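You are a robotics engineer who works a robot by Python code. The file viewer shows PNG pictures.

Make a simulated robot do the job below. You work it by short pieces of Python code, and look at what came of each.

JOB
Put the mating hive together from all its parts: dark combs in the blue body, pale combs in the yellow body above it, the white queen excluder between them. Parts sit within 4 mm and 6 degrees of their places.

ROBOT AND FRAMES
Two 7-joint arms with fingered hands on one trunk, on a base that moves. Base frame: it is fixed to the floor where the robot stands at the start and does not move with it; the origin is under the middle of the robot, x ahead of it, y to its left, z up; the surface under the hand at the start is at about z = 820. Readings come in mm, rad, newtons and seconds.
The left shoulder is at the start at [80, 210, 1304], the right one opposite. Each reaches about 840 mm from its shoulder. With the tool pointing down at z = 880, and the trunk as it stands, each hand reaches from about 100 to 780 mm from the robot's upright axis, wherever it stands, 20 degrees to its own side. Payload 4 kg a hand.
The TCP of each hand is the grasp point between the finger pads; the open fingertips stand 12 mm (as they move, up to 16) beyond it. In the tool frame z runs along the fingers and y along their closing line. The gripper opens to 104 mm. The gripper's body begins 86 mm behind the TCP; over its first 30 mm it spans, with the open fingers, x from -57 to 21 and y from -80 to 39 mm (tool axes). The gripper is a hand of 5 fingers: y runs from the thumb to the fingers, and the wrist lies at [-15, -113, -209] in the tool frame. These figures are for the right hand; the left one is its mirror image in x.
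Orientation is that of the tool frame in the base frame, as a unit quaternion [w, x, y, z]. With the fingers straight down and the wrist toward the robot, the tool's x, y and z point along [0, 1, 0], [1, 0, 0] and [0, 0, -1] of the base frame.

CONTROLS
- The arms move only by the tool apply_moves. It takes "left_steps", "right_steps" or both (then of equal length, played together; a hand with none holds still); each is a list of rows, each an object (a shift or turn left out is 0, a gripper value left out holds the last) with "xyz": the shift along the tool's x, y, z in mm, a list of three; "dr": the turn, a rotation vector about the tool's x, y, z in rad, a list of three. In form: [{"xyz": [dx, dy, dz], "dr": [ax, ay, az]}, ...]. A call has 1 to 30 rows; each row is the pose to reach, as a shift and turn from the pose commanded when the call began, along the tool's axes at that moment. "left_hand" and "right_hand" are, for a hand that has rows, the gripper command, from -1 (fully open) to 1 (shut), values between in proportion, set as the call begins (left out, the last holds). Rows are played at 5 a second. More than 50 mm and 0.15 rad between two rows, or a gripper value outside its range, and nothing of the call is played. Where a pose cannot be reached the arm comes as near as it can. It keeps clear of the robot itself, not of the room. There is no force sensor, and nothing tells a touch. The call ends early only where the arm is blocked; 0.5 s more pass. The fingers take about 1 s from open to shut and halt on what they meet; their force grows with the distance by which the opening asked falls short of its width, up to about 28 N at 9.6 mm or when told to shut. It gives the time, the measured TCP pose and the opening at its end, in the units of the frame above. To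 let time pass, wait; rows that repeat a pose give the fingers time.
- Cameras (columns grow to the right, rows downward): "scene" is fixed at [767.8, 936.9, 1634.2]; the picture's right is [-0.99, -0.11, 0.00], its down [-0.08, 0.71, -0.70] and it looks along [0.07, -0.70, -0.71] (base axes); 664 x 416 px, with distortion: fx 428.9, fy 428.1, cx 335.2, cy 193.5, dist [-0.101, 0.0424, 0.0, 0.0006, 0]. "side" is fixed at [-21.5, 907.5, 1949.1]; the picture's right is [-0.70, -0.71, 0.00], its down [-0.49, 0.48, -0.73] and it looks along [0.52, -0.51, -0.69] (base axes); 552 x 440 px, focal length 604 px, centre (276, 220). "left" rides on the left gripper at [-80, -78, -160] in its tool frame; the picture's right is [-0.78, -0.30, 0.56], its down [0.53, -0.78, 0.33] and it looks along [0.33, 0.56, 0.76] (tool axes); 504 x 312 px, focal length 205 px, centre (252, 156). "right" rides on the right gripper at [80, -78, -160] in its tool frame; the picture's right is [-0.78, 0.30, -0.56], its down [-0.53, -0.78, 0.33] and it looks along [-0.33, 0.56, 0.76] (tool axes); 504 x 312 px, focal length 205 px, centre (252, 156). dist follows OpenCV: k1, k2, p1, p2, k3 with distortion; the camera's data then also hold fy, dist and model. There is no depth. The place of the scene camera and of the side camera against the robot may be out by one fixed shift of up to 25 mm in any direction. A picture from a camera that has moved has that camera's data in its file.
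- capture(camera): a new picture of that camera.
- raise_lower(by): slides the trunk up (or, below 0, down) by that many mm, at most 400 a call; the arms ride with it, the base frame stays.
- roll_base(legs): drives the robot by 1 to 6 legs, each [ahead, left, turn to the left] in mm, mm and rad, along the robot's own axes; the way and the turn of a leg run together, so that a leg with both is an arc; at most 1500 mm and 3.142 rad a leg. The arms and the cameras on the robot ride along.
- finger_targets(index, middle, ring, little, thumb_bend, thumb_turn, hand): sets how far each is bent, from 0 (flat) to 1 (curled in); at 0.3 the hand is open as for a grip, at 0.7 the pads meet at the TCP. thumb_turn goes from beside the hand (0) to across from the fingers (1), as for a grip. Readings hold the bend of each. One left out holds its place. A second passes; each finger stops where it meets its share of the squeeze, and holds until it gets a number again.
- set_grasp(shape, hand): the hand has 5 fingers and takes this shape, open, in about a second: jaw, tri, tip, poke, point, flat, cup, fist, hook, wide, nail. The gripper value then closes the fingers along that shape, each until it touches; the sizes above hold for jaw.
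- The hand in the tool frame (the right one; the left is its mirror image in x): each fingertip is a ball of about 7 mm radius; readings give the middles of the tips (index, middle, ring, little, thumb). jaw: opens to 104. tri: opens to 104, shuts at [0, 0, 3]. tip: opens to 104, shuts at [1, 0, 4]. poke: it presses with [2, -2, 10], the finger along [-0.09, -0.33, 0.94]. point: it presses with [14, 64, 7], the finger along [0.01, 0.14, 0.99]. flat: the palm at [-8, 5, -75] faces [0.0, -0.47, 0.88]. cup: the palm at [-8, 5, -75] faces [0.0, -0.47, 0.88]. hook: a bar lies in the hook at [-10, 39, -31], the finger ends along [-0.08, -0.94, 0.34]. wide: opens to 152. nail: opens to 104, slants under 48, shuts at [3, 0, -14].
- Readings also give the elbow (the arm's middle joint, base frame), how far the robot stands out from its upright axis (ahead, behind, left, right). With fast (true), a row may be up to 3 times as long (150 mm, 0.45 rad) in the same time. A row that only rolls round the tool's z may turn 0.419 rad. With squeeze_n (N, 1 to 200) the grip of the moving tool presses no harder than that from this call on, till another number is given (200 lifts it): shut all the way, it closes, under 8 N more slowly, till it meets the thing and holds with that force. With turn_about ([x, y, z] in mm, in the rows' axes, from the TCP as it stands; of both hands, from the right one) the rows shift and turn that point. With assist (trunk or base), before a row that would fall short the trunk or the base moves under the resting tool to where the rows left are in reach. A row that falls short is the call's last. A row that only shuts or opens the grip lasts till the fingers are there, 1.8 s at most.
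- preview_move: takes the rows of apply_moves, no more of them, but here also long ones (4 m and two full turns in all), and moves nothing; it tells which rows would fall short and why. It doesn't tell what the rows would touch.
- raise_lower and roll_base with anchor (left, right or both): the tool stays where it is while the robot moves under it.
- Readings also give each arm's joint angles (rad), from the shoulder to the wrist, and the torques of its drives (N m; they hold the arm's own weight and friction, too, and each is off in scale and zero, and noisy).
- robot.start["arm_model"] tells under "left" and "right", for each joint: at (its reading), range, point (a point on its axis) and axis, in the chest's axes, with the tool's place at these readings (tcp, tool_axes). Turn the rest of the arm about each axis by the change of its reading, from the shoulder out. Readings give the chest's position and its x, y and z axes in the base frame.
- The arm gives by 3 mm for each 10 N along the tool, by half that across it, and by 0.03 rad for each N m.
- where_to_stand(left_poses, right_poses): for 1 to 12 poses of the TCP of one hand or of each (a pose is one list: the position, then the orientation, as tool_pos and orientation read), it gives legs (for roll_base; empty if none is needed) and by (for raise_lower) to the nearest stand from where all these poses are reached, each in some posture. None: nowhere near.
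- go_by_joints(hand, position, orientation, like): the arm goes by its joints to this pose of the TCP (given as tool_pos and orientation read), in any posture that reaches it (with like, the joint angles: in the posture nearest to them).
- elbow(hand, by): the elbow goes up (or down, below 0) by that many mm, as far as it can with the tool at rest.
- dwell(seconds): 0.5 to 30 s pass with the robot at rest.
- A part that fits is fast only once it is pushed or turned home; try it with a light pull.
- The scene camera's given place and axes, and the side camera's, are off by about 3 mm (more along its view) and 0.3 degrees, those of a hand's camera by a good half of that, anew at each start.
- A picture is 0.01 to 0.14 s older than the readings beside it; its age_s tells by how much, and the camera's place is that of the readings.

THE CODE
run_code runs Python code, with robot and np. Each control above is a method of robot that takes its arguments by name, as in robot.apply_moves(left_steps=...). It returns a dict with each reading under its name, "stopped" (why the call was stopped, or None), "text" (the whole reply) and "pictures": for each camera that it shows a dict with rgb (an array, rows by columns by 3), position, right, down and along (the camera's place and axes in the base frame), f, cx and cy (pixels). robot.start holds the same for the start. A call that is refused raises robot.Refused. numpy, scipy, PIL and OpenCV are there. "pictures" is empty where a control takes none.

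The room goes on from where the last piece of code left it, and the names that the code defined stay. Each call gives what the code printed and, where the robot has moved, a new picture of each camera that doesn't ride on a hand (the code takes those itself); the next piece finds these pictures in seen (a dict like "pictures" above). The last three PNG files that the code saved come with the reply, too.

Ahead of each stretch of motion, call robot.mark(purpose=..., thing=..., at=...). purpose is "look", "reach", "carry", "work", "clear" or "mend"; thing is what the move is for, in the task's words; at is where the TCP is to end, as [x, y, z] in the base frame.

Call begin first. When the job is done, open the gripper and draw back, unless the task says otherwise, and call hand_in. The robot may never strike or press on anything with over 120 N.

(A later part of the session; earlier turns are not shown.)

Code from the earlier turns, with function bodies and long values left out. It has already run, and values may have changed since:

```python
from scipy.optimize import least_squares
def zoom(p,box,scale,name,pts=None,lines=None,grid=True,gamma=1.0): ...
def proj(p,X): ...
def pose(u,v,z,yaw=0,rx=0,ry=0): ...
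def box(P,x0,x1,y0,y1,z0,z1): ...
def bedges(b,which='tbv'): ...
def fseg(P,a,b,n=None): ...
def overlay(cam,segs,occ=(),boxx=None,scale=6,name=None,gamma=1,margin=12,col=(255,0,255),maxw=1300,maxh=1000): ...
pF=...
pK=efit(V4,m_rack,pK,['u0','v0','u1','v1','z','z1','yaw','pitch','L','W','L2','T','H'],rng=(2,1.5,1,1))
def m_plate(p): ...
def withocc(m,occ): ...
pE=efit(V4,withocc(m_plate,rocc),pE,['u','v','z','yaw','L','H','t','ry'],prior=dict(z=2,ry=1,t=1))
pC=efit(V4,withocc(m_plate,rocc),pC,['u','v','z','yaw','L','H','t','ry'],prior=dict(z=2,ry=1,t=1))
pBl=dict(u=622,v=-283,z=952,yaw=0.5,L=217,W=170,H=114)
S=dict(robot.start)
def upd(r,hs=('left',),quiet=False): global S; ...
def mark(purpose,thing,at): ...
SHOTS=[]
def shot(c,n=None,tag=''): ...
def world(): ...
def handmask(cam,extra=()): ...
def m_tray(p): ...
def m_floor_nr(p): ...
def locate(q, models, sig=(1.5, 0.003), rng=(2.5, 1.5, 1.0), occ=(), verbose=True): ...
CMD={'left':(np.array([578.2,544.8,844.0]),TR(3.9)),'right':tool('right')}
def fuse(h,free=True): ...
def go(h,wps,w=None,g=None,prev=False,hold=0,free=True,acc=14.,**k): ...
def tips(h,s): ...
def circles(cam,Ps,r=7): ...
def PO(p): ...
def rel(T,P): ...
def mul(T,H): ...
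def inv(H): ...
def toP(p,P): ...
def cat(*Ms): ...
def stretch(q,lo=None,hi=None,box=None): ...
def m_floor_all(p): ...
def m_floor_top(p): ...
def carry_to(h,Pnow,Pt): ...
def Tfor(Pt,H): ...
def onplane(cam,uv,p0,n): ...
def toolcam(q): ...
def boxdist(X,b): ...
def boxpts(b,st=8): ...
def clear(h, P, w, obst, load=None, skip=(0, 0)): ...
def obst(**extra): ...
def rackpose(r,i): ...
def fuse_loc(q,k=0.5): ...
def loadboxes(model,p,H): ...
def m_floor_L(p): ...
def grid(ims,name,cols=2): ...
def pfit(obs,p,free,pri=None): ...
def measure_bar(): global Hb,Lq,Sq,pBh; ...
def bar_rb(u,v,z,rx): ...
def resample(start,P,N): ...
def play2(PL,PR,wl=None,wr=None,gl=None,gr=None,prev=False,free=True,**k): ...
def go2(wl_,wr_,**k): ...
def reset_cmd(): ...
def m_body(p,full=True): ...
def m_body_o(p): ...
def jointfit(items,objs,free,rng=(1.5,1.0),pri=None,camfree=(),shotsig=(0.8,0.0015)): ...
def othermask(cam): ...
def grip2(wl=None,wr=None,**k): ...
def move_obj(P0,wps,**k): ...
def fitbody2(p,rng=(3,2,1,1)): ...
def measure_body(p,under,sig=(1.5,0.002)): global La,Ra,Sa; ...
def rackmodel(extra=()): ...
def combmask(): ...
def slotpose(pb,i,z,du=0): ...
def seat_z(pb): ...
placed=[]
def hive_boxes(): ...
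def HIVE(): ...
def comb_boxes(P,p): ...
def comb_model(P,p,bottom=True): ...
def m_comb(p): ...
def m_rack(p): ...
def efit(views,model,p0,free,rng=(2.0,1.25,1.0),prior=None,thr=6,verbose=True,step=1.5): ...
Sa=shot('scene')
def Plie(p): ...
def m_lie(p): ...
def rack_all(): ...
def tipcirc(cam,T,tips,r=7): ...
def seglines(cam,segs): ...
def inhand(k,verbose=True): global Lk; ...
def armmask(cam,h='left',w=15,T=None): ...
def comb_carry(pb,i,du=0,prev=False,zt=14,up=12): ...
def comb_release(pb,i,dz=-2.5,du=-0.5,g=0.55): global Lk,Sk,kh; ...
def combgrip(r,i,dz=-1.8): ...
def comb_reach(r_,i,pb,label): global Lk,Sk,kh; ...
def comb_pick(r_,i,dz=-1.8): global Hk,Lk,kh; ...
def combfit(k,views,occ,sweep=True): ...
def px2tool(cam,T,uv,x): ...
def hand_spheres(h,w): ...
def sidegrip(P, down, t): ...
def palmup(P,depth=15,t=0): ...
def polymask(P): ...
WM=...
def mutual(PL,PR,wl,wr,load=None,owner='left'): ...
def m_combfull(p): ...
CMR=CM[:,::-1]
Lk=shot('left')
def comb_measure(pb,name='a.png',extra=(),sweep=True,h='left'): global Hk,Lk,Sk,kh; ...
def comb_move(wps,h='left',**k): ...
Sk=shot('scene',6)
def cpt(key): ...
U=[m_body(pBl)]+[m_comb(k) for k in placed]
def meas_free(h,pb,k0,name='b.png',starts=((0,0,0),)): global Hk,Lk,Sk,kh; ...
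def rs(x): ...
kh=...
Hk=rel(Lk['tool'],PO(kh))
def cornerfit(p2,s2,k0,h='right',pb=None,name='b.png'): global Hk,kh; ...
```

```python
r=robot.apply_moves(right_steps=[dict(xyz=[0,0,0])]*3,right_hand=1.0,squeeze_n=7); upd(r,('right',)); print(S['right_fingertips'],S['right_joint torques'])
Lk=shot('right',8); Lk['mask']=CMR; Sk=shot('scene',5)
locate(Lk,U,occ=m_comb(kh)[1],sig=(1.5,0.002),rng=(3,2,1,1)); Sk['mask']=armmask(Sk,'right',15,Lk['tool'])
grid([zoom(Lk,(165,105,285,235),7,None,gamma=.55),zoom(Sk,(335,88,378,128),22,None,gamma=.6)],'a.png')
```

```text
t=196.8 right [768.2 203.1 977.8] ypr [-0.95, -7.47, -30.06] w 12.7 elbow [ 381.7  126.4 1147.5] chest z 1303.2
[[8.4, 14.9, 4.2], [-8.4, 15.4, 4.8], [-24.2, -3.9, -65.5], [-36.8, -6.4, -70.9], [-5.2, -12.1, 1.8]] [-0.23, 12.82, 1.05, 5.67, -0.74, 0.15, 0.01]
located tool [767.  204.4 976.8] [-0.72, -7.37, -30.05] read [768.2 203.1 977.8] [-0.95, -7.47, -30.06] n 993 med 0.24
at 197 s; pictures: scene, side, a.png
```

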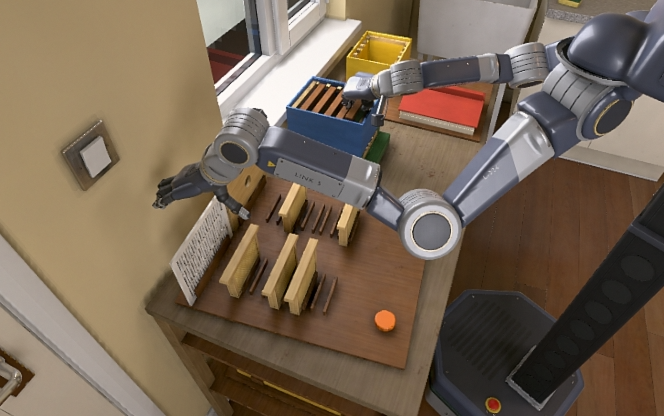

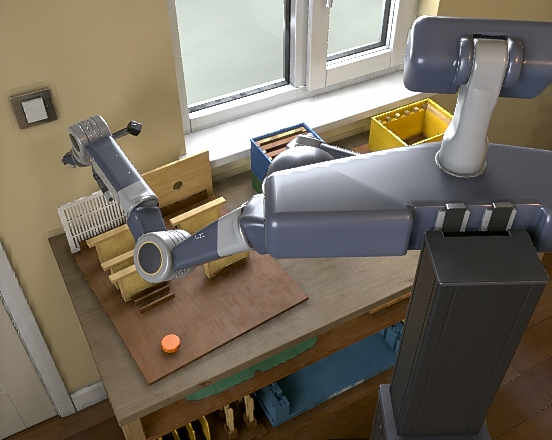

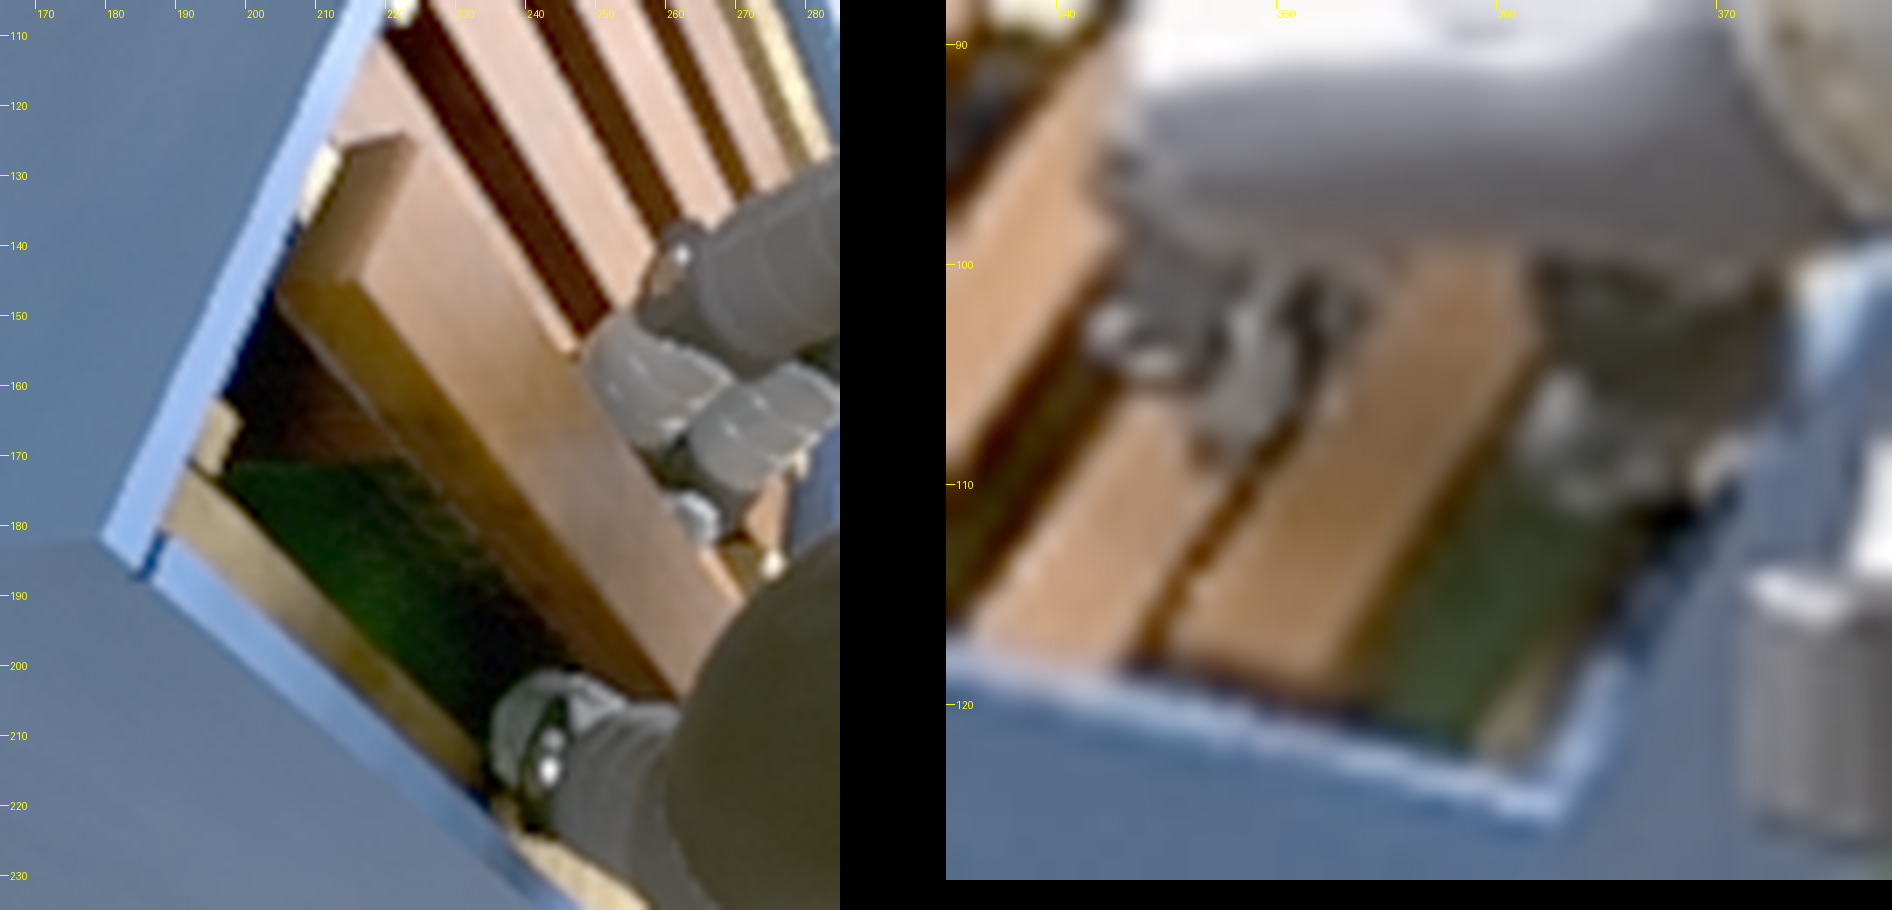

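```python
k0=dict(u=769,v=203,z=995,yaw=0,rx=0.5,ry=0.5)
p3=np.array([cpt((1,1,0)),cpt((-1,1,0)),cpt((1,1,1)),cpt((-1,1,1))]); p2=np.array([(224.5,123.3),(216,144.7),(213.5,126),(204.7,147.5)]); s3=p3[:2]; s2=np.array([(345,116.8),(352.3,118.3)])
def rs(x):
    P=pose(*x); return np.r_[(proj(Lk,p3@P[1].T+P[0])-p2).ravel(),(proj(Sk,s3@P[1].T+P[0])-s2).ravel()*1.2,(x[:3]-[769,203,995])/3,x[3:]/2]
s_=least_squares(rs,list(k0.values())); print(s_.x,s_.fun.round(1))
kh=efit([Lk,Sk],withocc(m_combfull,cat(*U)[1]),dict(zip(k0,s_.x)),list(k0),rng=(1.5,1.25,1),prior=dict(u=2,v=2,z=2,yaw=2,rx=1,ry=1.5))
Hk=rel(Lk['tool'],PO(kh)); M=cat(m_combfull(kh),*U); P=PO(kh)
print('ears',P[0]+P[1]@[0,72,-9.3],P[0]+P[1]@[0,-72,-9.3],'slot',slotpose(pBl,0,0)[0])
grid([overlay(Lk,*M,boxx=(165,105,305,245),scale=6.3,gamma=.6),overlay(Sk,*M,boxx=(335,88,378,128),scale=22,gamma=.6)],'b.png')
```

```text
[769.9 201.8 995.1   0.4  -0.6  -0.5] [ 0.   0.4  0.5 -0.2 -0.4  0.3 -0.3 -0.8  0.8 -0.1  0.3  0.1  0.3 -0.4  0.   0.2 -0.3 -0.2]
{'u': 768.83, 'v': 201.04, 'z': 994.33, 'yaw': -0.52, 'rx': -0.28, 'ry': -0.52} [(99, 0.13), (21, 0.41)]
ears [769.6 273.  984.7] [768.3 129.  985.4] slot [766.9 201.9   0. ]
at 197 s; pictures: b.png
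```

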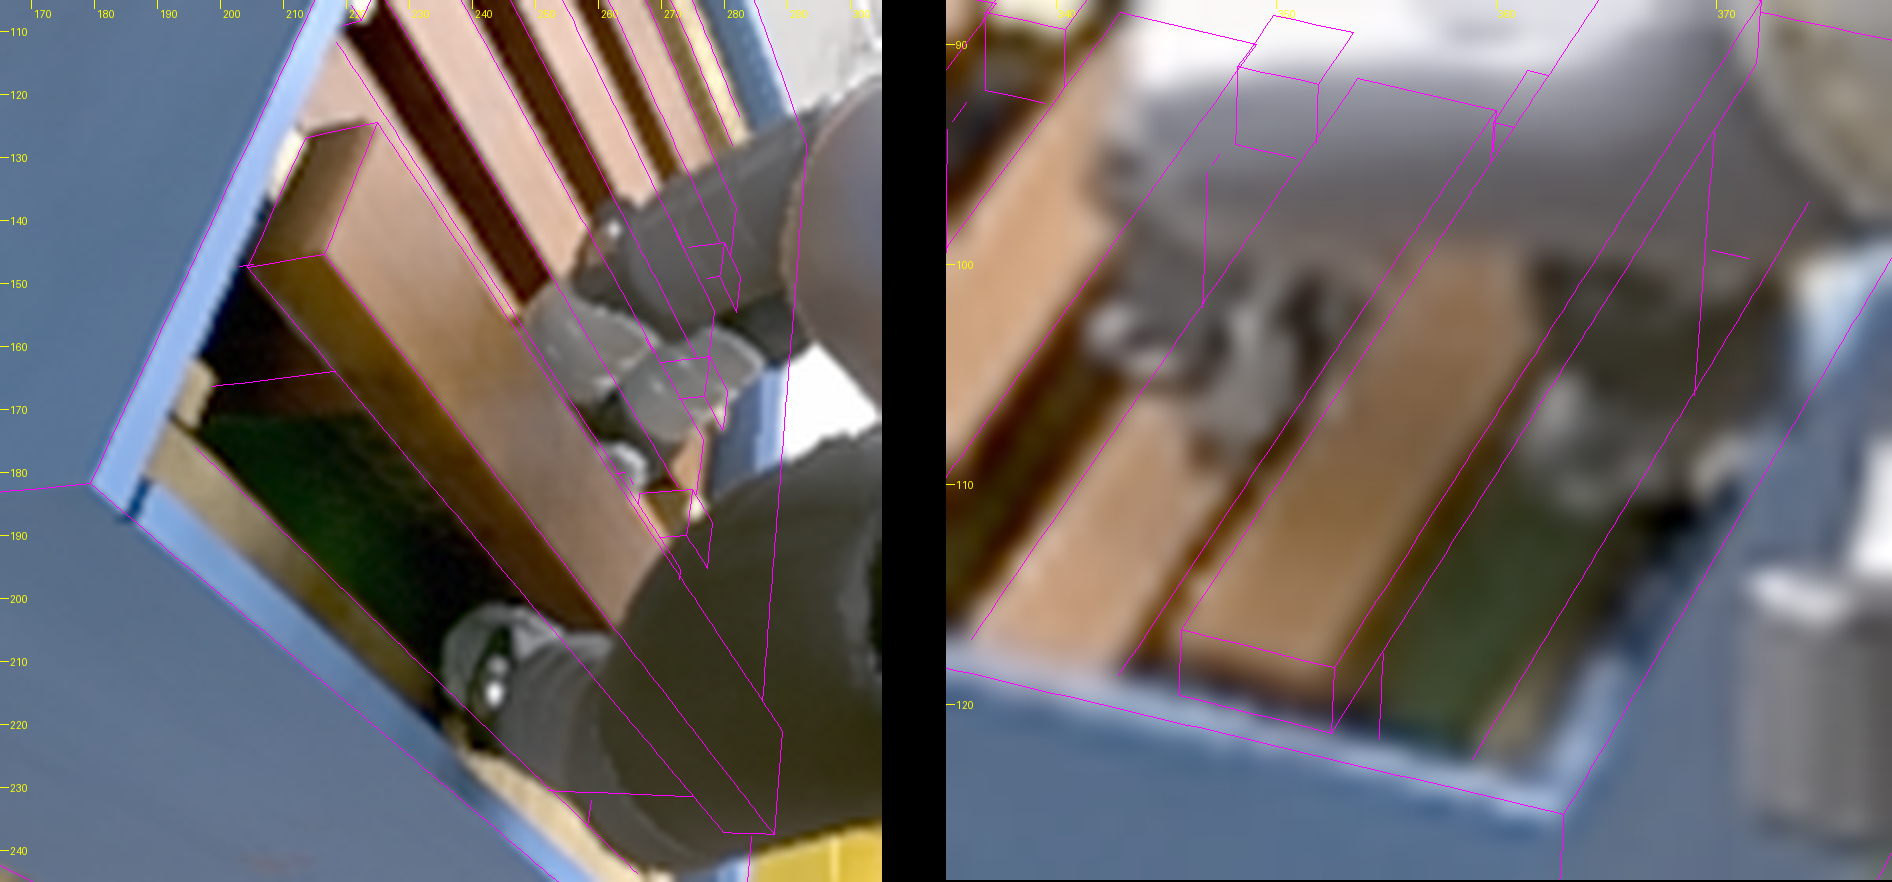

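```python
c,Rc=CMD['right']; r=go('right',[(c+[-2.0,0.3,0],Rc,3)],free=False)
Lq=shot('right',4); Lq['mask']=CMR; locate(Lq,U,occ=m_comb(kh)[1],sig=(1.5,0.002),rng=(3,2,1,1))
k7=efit([Lq],withocc(m_combfull,cat(*U)[1]),toP(kh,mul(Lq['tool'],Hk)),['u','v','yaw'],rng=(2,1.25,1),prior=dict(u=2,v=2,yaw=2))
if abs(k7['u']-767.2)<1.6 and abs(k7['yaw'])<1.5:
    c,Rc=CMD['right']; mark('clear','dark comb',c+[0,0,80]); r=go('right',[(c+[0,0,5],Rc,4)],g=0.54,free=False,hold=1); print(S['right_fingertips'])
Lk=shot('right',8); Lk['mask']=CMR; Sk=shot('scene',5)
k0=dict(u=767,v=201.8,z=972,yaw=0,rx=0,ry=0); locate(Lk,U,occ=m_comb(k0)[1],sig=(1.5,0.002),rng=(3,2,1,1)); M=cat(m_comb(k0),*U)
grid([overlay(Lk,*M,boxx=(165,105,305,245),scale=6.3,gamma=.6),overlay(Sk,*M,boxx=(335,88,378,128),scale=22,gamma=.6)],'b.png')
```

```text
t=197.5 right [766.3 204.5 979.1] ypr [-0.95, -7.47, -30.06] w 12.7 elbow [ 381.3  121.4 1147.2] chest z 1303.3
located tool [766.4 206.5 979.1] [-0.54, -7.44, -30.08] read [766.3 204.5 979.1] [-0.95, -7.47, -30.06] n 971 med 0.23
{'u': 766.19, 'v': 203.83, 'yaw': -1.35} [(98, 0.19)]
t=198.6 right [767.2 202.2 981.5] ypr [-0.85, -7.51, -29.96] w 22.0 elbow [ 380.6  122.4 1147.9] chest z 1303.3
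[[9.1, 17.6, 2.5], [-8.9, 21.2, 4.8], [-24.2, -3.9, -65.5], [-36.8, -6.4, -70.9], [-4.6, -13.4, 0.5]]
located tool [767.7 203.8 980.6] [-0.51, -7.46, -29.88] read [767.2 202.2 981.5] [-0.85, -7.51, -29.96] n 1001 med 0.23
at 199 s; pictures: scene, side, b.png
```

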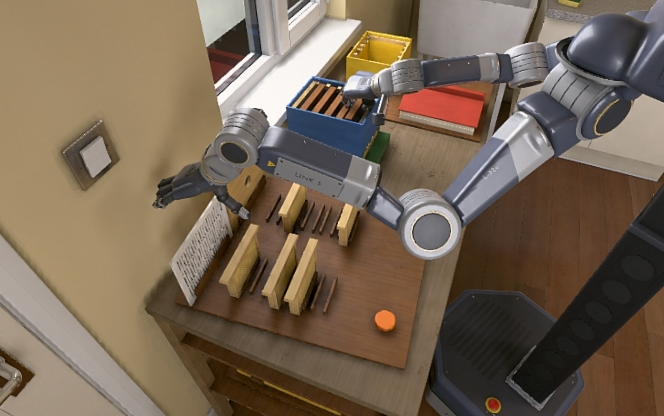

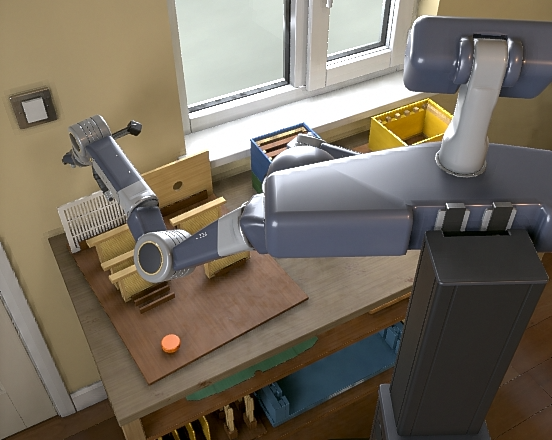

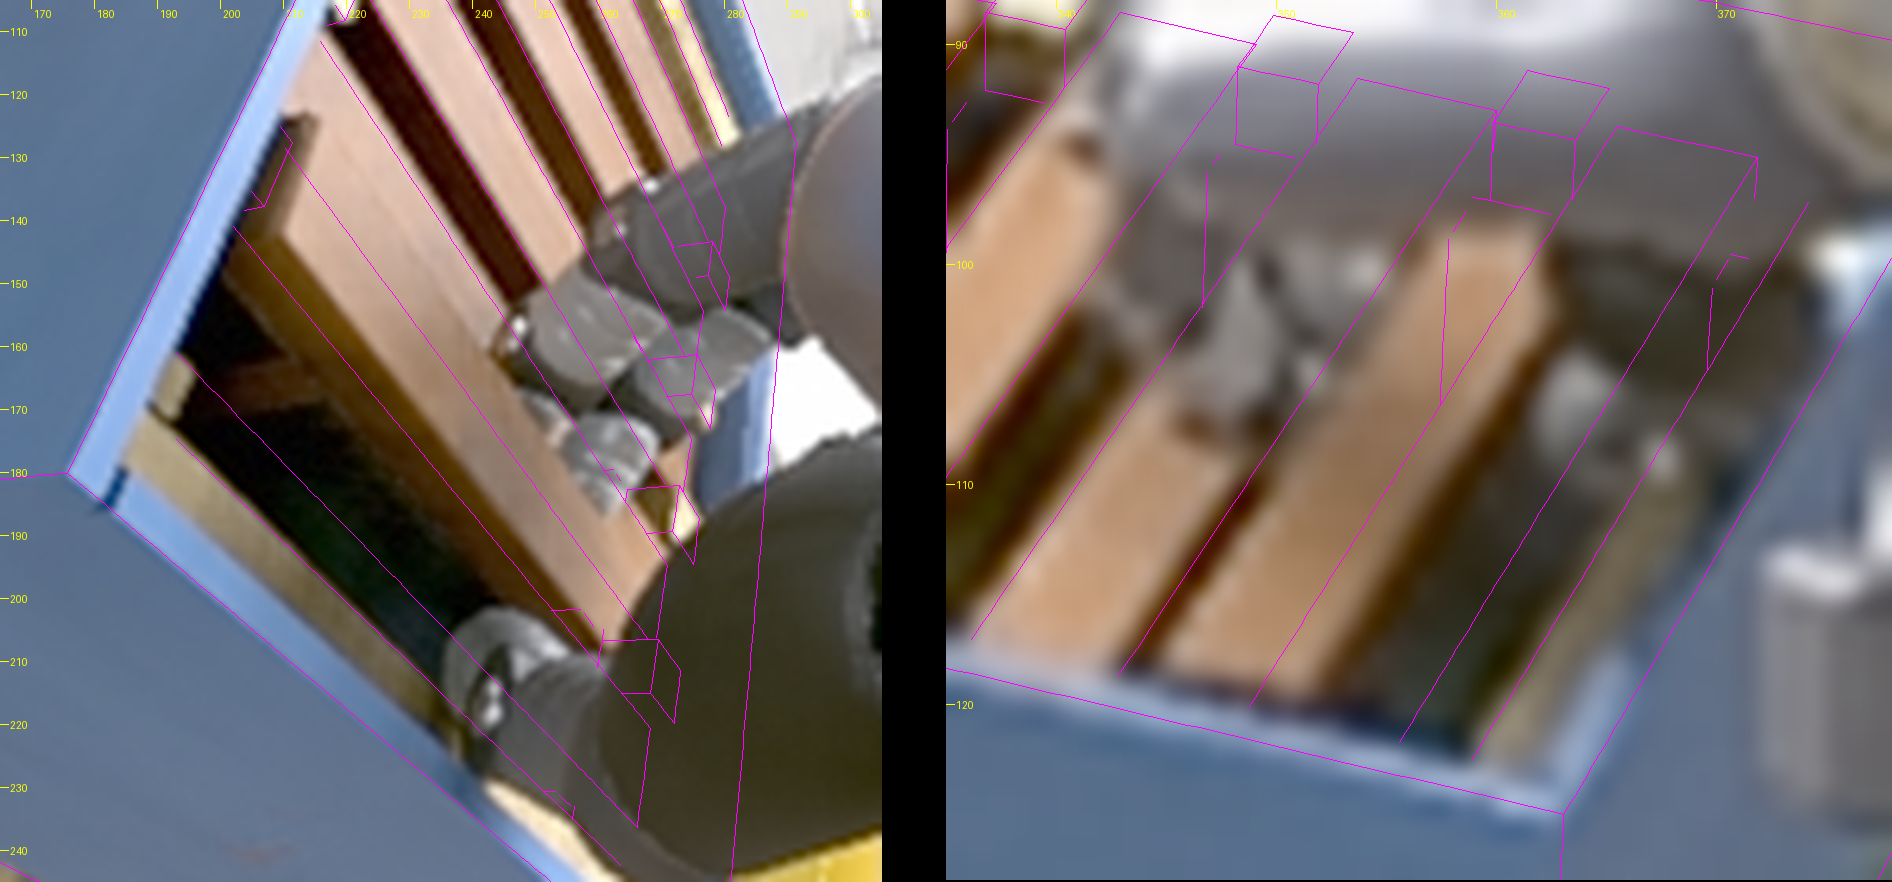

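```python
k0=dict(u=772,v=203,z=986,yaw=0,rx=0,ry=0)
p3=np.array([cpt((1,1,0)),cpt((-1,1,0))]); p2=np.array([(215.7,123.5),(210,142.5)])
def rs(x):
    P=pose(*x); return np.r_[(proj(Lk,p3@P[1].T+P[0])-p2).ravel(),(x[:3]-[772,203,986])/[4,1.5,4],x[3:]/2]
s_=least_squares(rs,list(k0.values())); print(s_.x,s_.fun.round(1)); Sk['mask']=armmask(Sk,'right',22,Lk['tool'])
kh=efit([Lk,Sk],withocc(m_combfull,cat(*U)[1]),dict(zip(k0,s_.x)),list(k0),rng=(2.5,1.5,1.25,1),prior=dict(u=2,v=2,z=3,yaw=2,rx=2,ry=3))
M=cat(m_combfull(kh),*U); P=PO(kh)
print('ears',P[0]+P[1]@[0,72,-9.3],P[0]+P[1]@[0,-72,-9.3],'slot',slotpose(pBl,0,0)[0],S['right_joint torques'])
print('tips in comb',[rel(P,(Lk['tool'][0]+Lk['tool'][1]@S['right_fingertips'][i],np.eye(3)))[0] for i in(0,1,4)],[Lk['tool'][0]+Lk['tool'][1]@S['right_fingertips'][i] for i in(0,1,4)])
grid([overlay(Lk,*M,boxx=(165,105,305,245),scale=6.3,gamma=.6),overlay(Sk,*M,boxx=(335,88,378,128),scale=22,gamma=.6)],'b.png')
```

```text
[771.5 202.  989.    0.5   1.1   1.7] [ 0.8 -0.6 -1.   0.3 -0.1 -0.7  0.8  0.3  0.5  0.8]
{'u': 772.29, 'v': 201.46, 'z': 988.76, 'yaw': 0.56, 'rx': 1.01, 'ry': 5.79} [(105, 0.1), (22, 0.15)]
ears [770.8 273.6 980.8] [771.9 129.6 978.3] slot [766.9 201.9   0. ] [-0.77, 13.1, 0.98, 7.04, -1.0, 0.45, 0.05]
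tips in comb [array([ 15.1,   8.5, -11.2]), array([16.6, -8.2, -3.4]), array([-17.3,  -1.8,  -9.8])] [array([786.1, 210.2, 976.2]), array([788.6, 193.5, 983.6]), array([754.1, 199.7, 980.7])]
at 199 s; pictures: b.png
```

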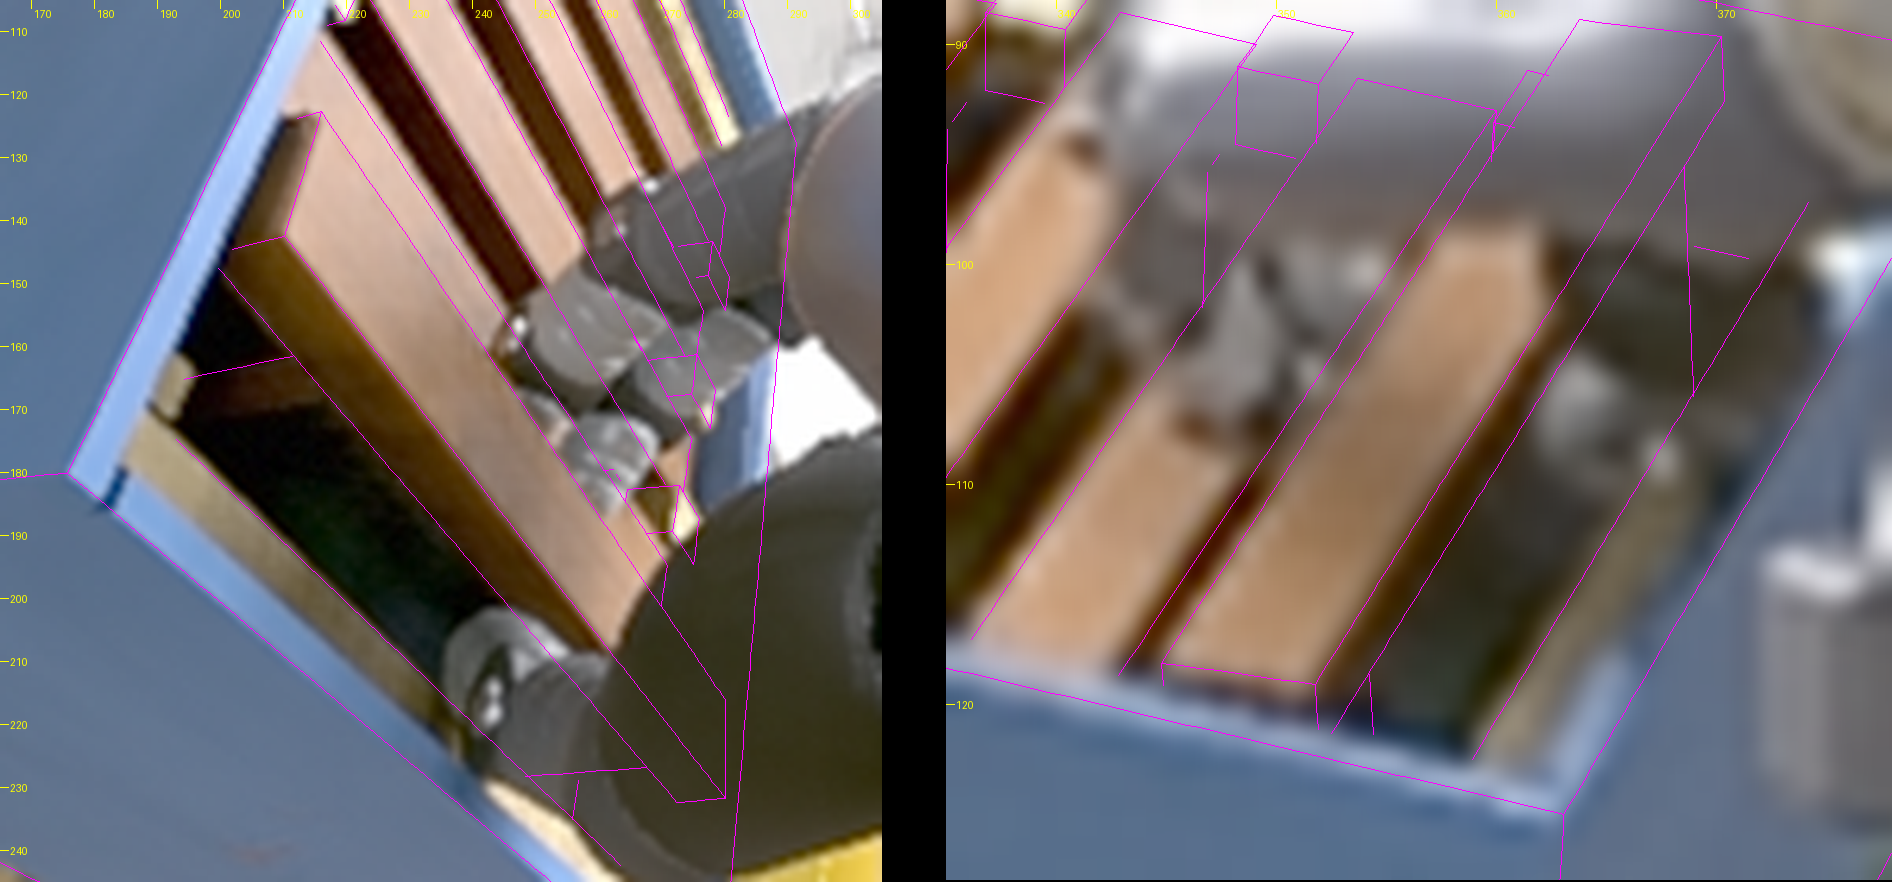

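```python
c,Rc=CMD['right']; mark('mend','dark comb',c+[-4,0,3]); r=go('right',[(c+[-4,0,3],Rc,2)],free=False,hold=1); print(S['right_fingertips'],S['right_joint torques'])
Lk=shot('right',8); Lk['mask']=CMR; Sk=shot('scene',5)
k0=dict(u=767,v=201.8,z=972,yaw=0,rx=0,ry=0); locate(Lk,U,occ=m_comb(k0)[1],sig=(1.5,0.002),rng=(3,2,1,1)); M=cat(m_comb(k0),*U)
grid([overlay(Lk,*M,boxx=(165,105,305,245),scale=6.3,gamma=.6),overlay(Sk,*M,boxx=(335,88,378,128),scale=22,gamma=.6)],'b.png')
```

```text
t=200.0 right [762.1 203.9 988.9] ypr [-0.51, -7.92, -29.95] w 24.2 elbow [ 380.9  119.1 1144.3] chest z 1303.5
[[10.3, 29.9, 5.2], [-9.9, 20.2, 3.9], [-24.2, -3.9, -65.5], [-36.8, -6.4, -70.9], [-7.3, -22.0, 2.7]] [-1.46, 10.22, 1.39, 4.14, 0.23, -0.5, -0.02]
located tool [764.1 205.2 988.3] [-0.32, -7.94, -29.9] read [762.1 203.9 988.9] [-0.51, -7.92, -29.95] n 1042 med 0.25
at 201 s; pictures: scene, side, b.png
```

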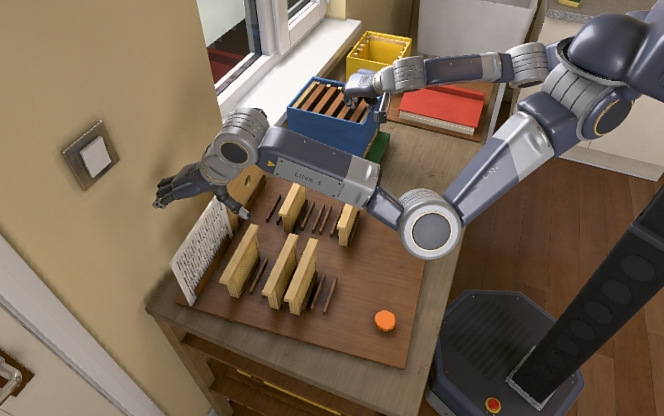

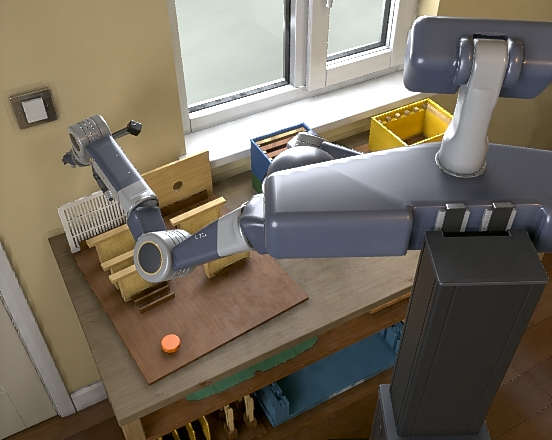

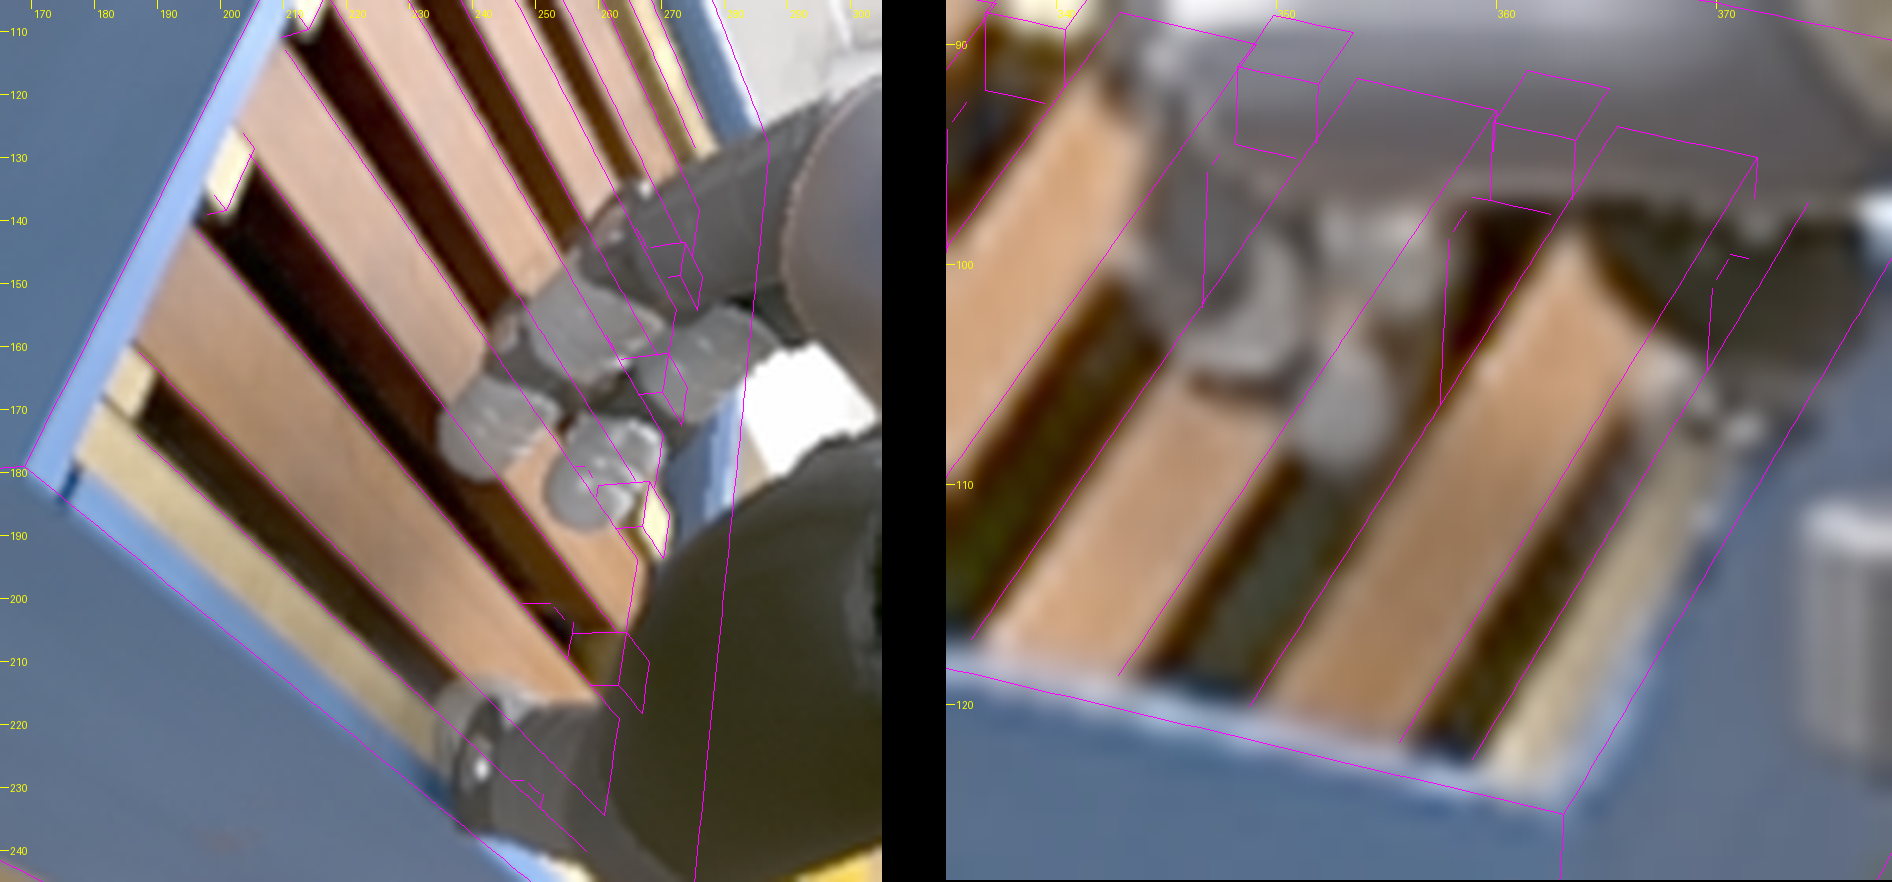

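```python
Sk['mask']=armmask(Sk,'right',28,Lk['tool'])
k8=efit([Lk,Sk],withocc(m_comb,cat(*U)[1]),k0,['u','z','yaw'],rng=(2,1.25,1),prior=dict(u=2,z=1,yaw=1)); placed.append(k8)
print(pBl,pE,pC,sep='\n')
Le=shot('left'); Le['mask']=WM; Se=shot('scene',6); Sde=shot('side',6)
locate(Le,[m_rack(pK),m_floor_nr(pF),m_body(pBl)],occ=hive_boxes())
overlay(Le,*cat(m_plate(pE),m_plate(pC),m_rack(pK)),boxx=(150,60,480,312),scale=4.5,gamma=.8,name='a.png')
grid([overlay(Se,*cat(m_plate(pE),m_plate(pC)),boxx=(160,125,275,315),scale=5.5,gamma=.8),overlay(Sde,*cat(m_plate(pE),m_plate(pC)),boxx=(50,140,220,262),scale=7,gamma=.8)],'b.png',cols=1)
```

```text
{'u': 766.62, 'z': 972.2, 'yaw': -0.23} [(84, 0.08), (27, 0.33)]
{'u': 837.0, 'v': 201.8, 'z': 988.0, 'yaw': -0.1, 'L': 217.49299580043723, 'W': 171.16721393137666, 'H': 109.17632045584703, 'rt': 5.404521266845885, 'I': 66.92782087876672, 'dl': 24.31250326123623, 'dp': 12.47602202924394, 'ds': 12.791242511807505, 'xs': 90.10087739747473, 'pw': 11.082227576543135, 'pp': 35.030618902352735, 'rx': 0, 'ry': 0}
{'u': 932.875375593122, 'v': 717.3055540108641, 'z': 825.4062881268164, 'yaw': 5.127166990685045, 'L': 204.36689490620068, 'H': 160.30387120854547, 't': 0.07013142902952027, 'ry': 0.4649002328989636}
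{'u': 952.0455758380834, 'v': 506.14931584557297, 'z': 828.029653563354, 'yaw': 5.025035975753586, 'L': 203.63137178796063, 'H': 156.54274940456094, 't': 7.452872268742584, 'ry': -0.2612307639526826}
located tool [ 892.5  714.6 1044.3] [4.98, -0.22, -0.28] read [ 892.5  714.4 1044.4] [4.83, -0.19, -0.31] n 282 med 0.21
at 201 s; pictures: a.png
```

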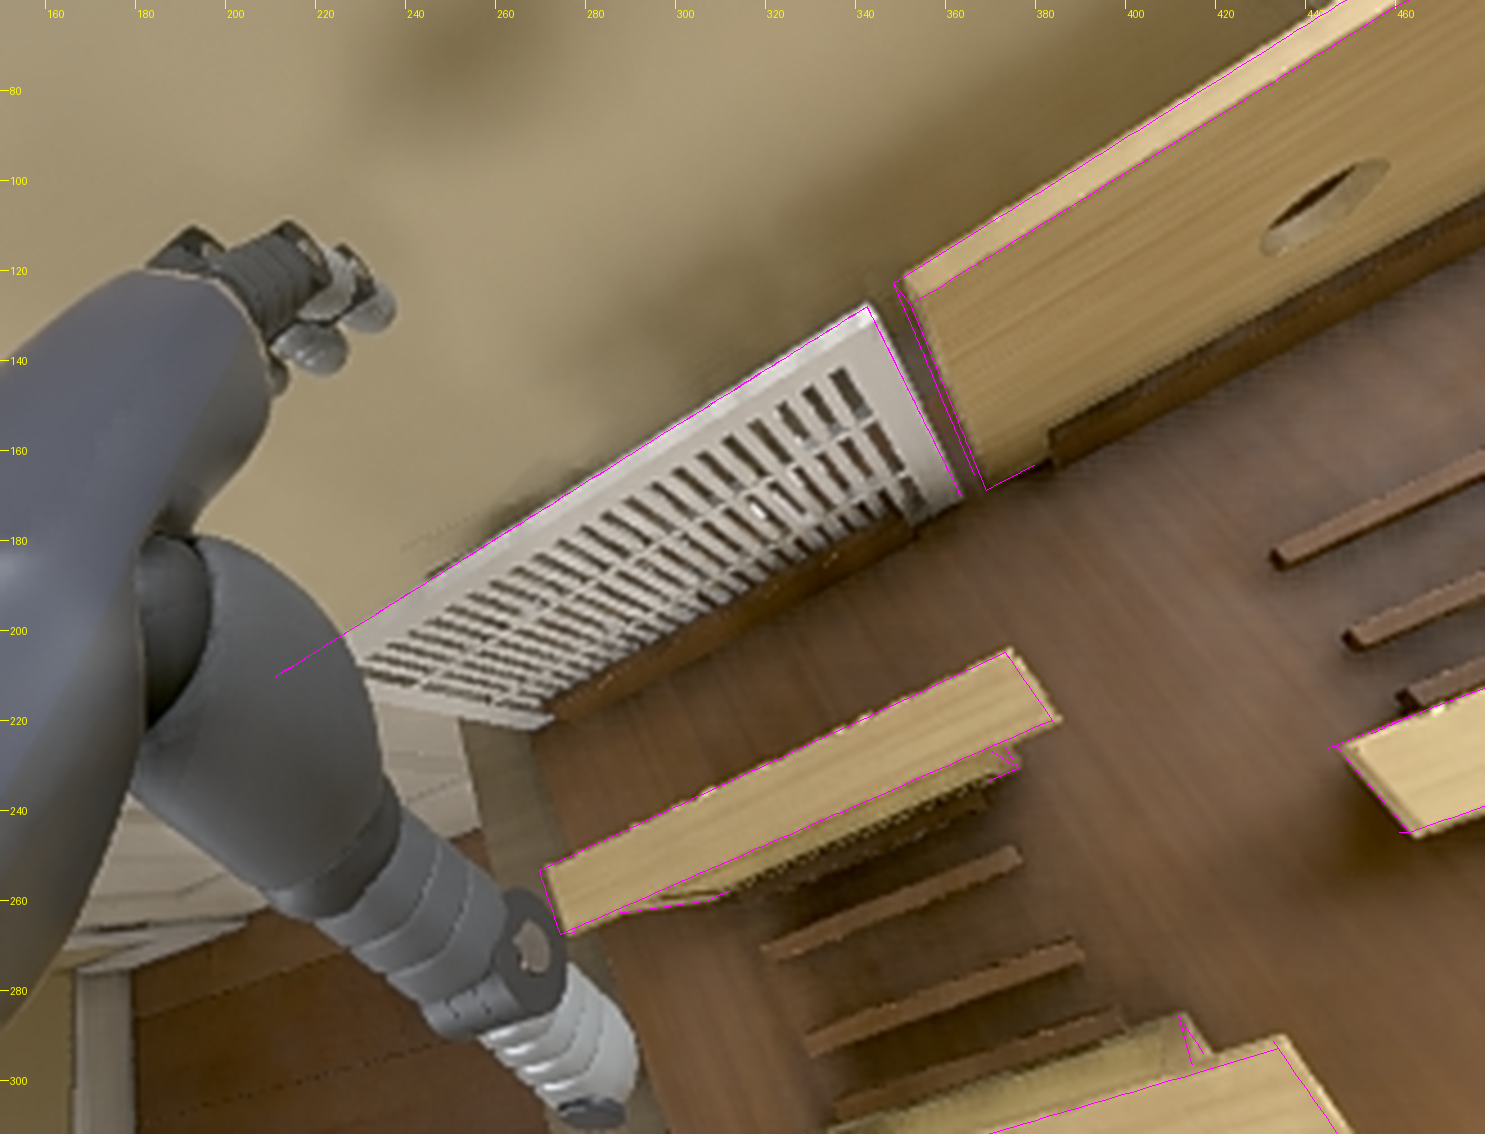

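```python
def m_plate2(p):
    P=pose(p['u'],p['v'],p['z'],p['yaw'],p.get('rx',0),p.get('ry',0)); b=box(P,-p['t']/2,p['t']/2,-p['L']/2,p['L']/2,0,p['H']); L,t=p['L']/2,p['t']/2
    return bedges(b,'tv')+[fseg(P,(-t,L,0),(-t,L-18,0)),fseg(P,(-t,-L,0),(-t,-L+18,0))],[b]
La1=[q for q in SHOTS if q['cam']=='left' and 104<q['S']['time_s']<105][-1]; La2=[q for q in SHOTS if q['cam']=='left' and 143<q['S']['time_s']<144.5][-1]; La3=[q for q in SHOTS if q['cam']=='left' and 129.5<q['S']['time_s']<130.5][-1]
Sd0=[q for q in SHOTS if q['cam']=='side' and 98<q['S']['time_s']<100][-1]
occ0=m_rack(dict(pK,gone=[(0,1),(0,2)]))[1]
pE=dict(pE,z=828.2,H=156.5,t=4,u=931.5,ry=0)
pE=efit([Le,La1,La2,Sa,Sd0],withocc(m_plate2,occ0),pE,['u','v','yaw','L','H','t','ry'],rng=(2,1.5,1),prior=dict(t=2,ry=1))
pC=efit([Le,La1,La2,La3,Sa,Sd0],withocc(m_plate2,occ0),dict(pC,z=828.2),['u','v','yaw','L','H','t','ry'],rng=(2,1.5,1),prior=dict(t=2,ry=1))
M=cat(m_plate2(pE),m_plate2(pC))
overlay(Le,*M,boxx=(220,100,400,235),scale=8,gamma=.8,name='a.png')
grid([overlay(Sa,*M,boxx=(160,125,275,315),scale=5,gamma=.8),overlay(Sd0,*M,boxx=(50,140,220,262),scale=5.5,gamma=.8)],'b.png')
zoom(La2,(130,20,330,170),7,'c.png',gamma=.9)
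```

```text
{'u': 934.01, 'v': 717.83, 'yaw': 5.18, 'L': 202.86, 'H': 156.22, 't': 5.03, 'ry': -0.35} [(192, 0.17), (284, 0.19), (230, 0.22), (167, 0.16), (167, 0.13)]
{'u': 952.87, 'v': 506.38, 'yaw': 5.04, 'L': 202.63, 'H': 156.02, 't': 7.72, 'ry': -0.21} [(297, 0.15), (101, 0.25), (174, 0.27), (211, 0.14), (170, 0.15), (158, 0.12)]
at 201 s; pictures: a.png, b.png, c.png
```

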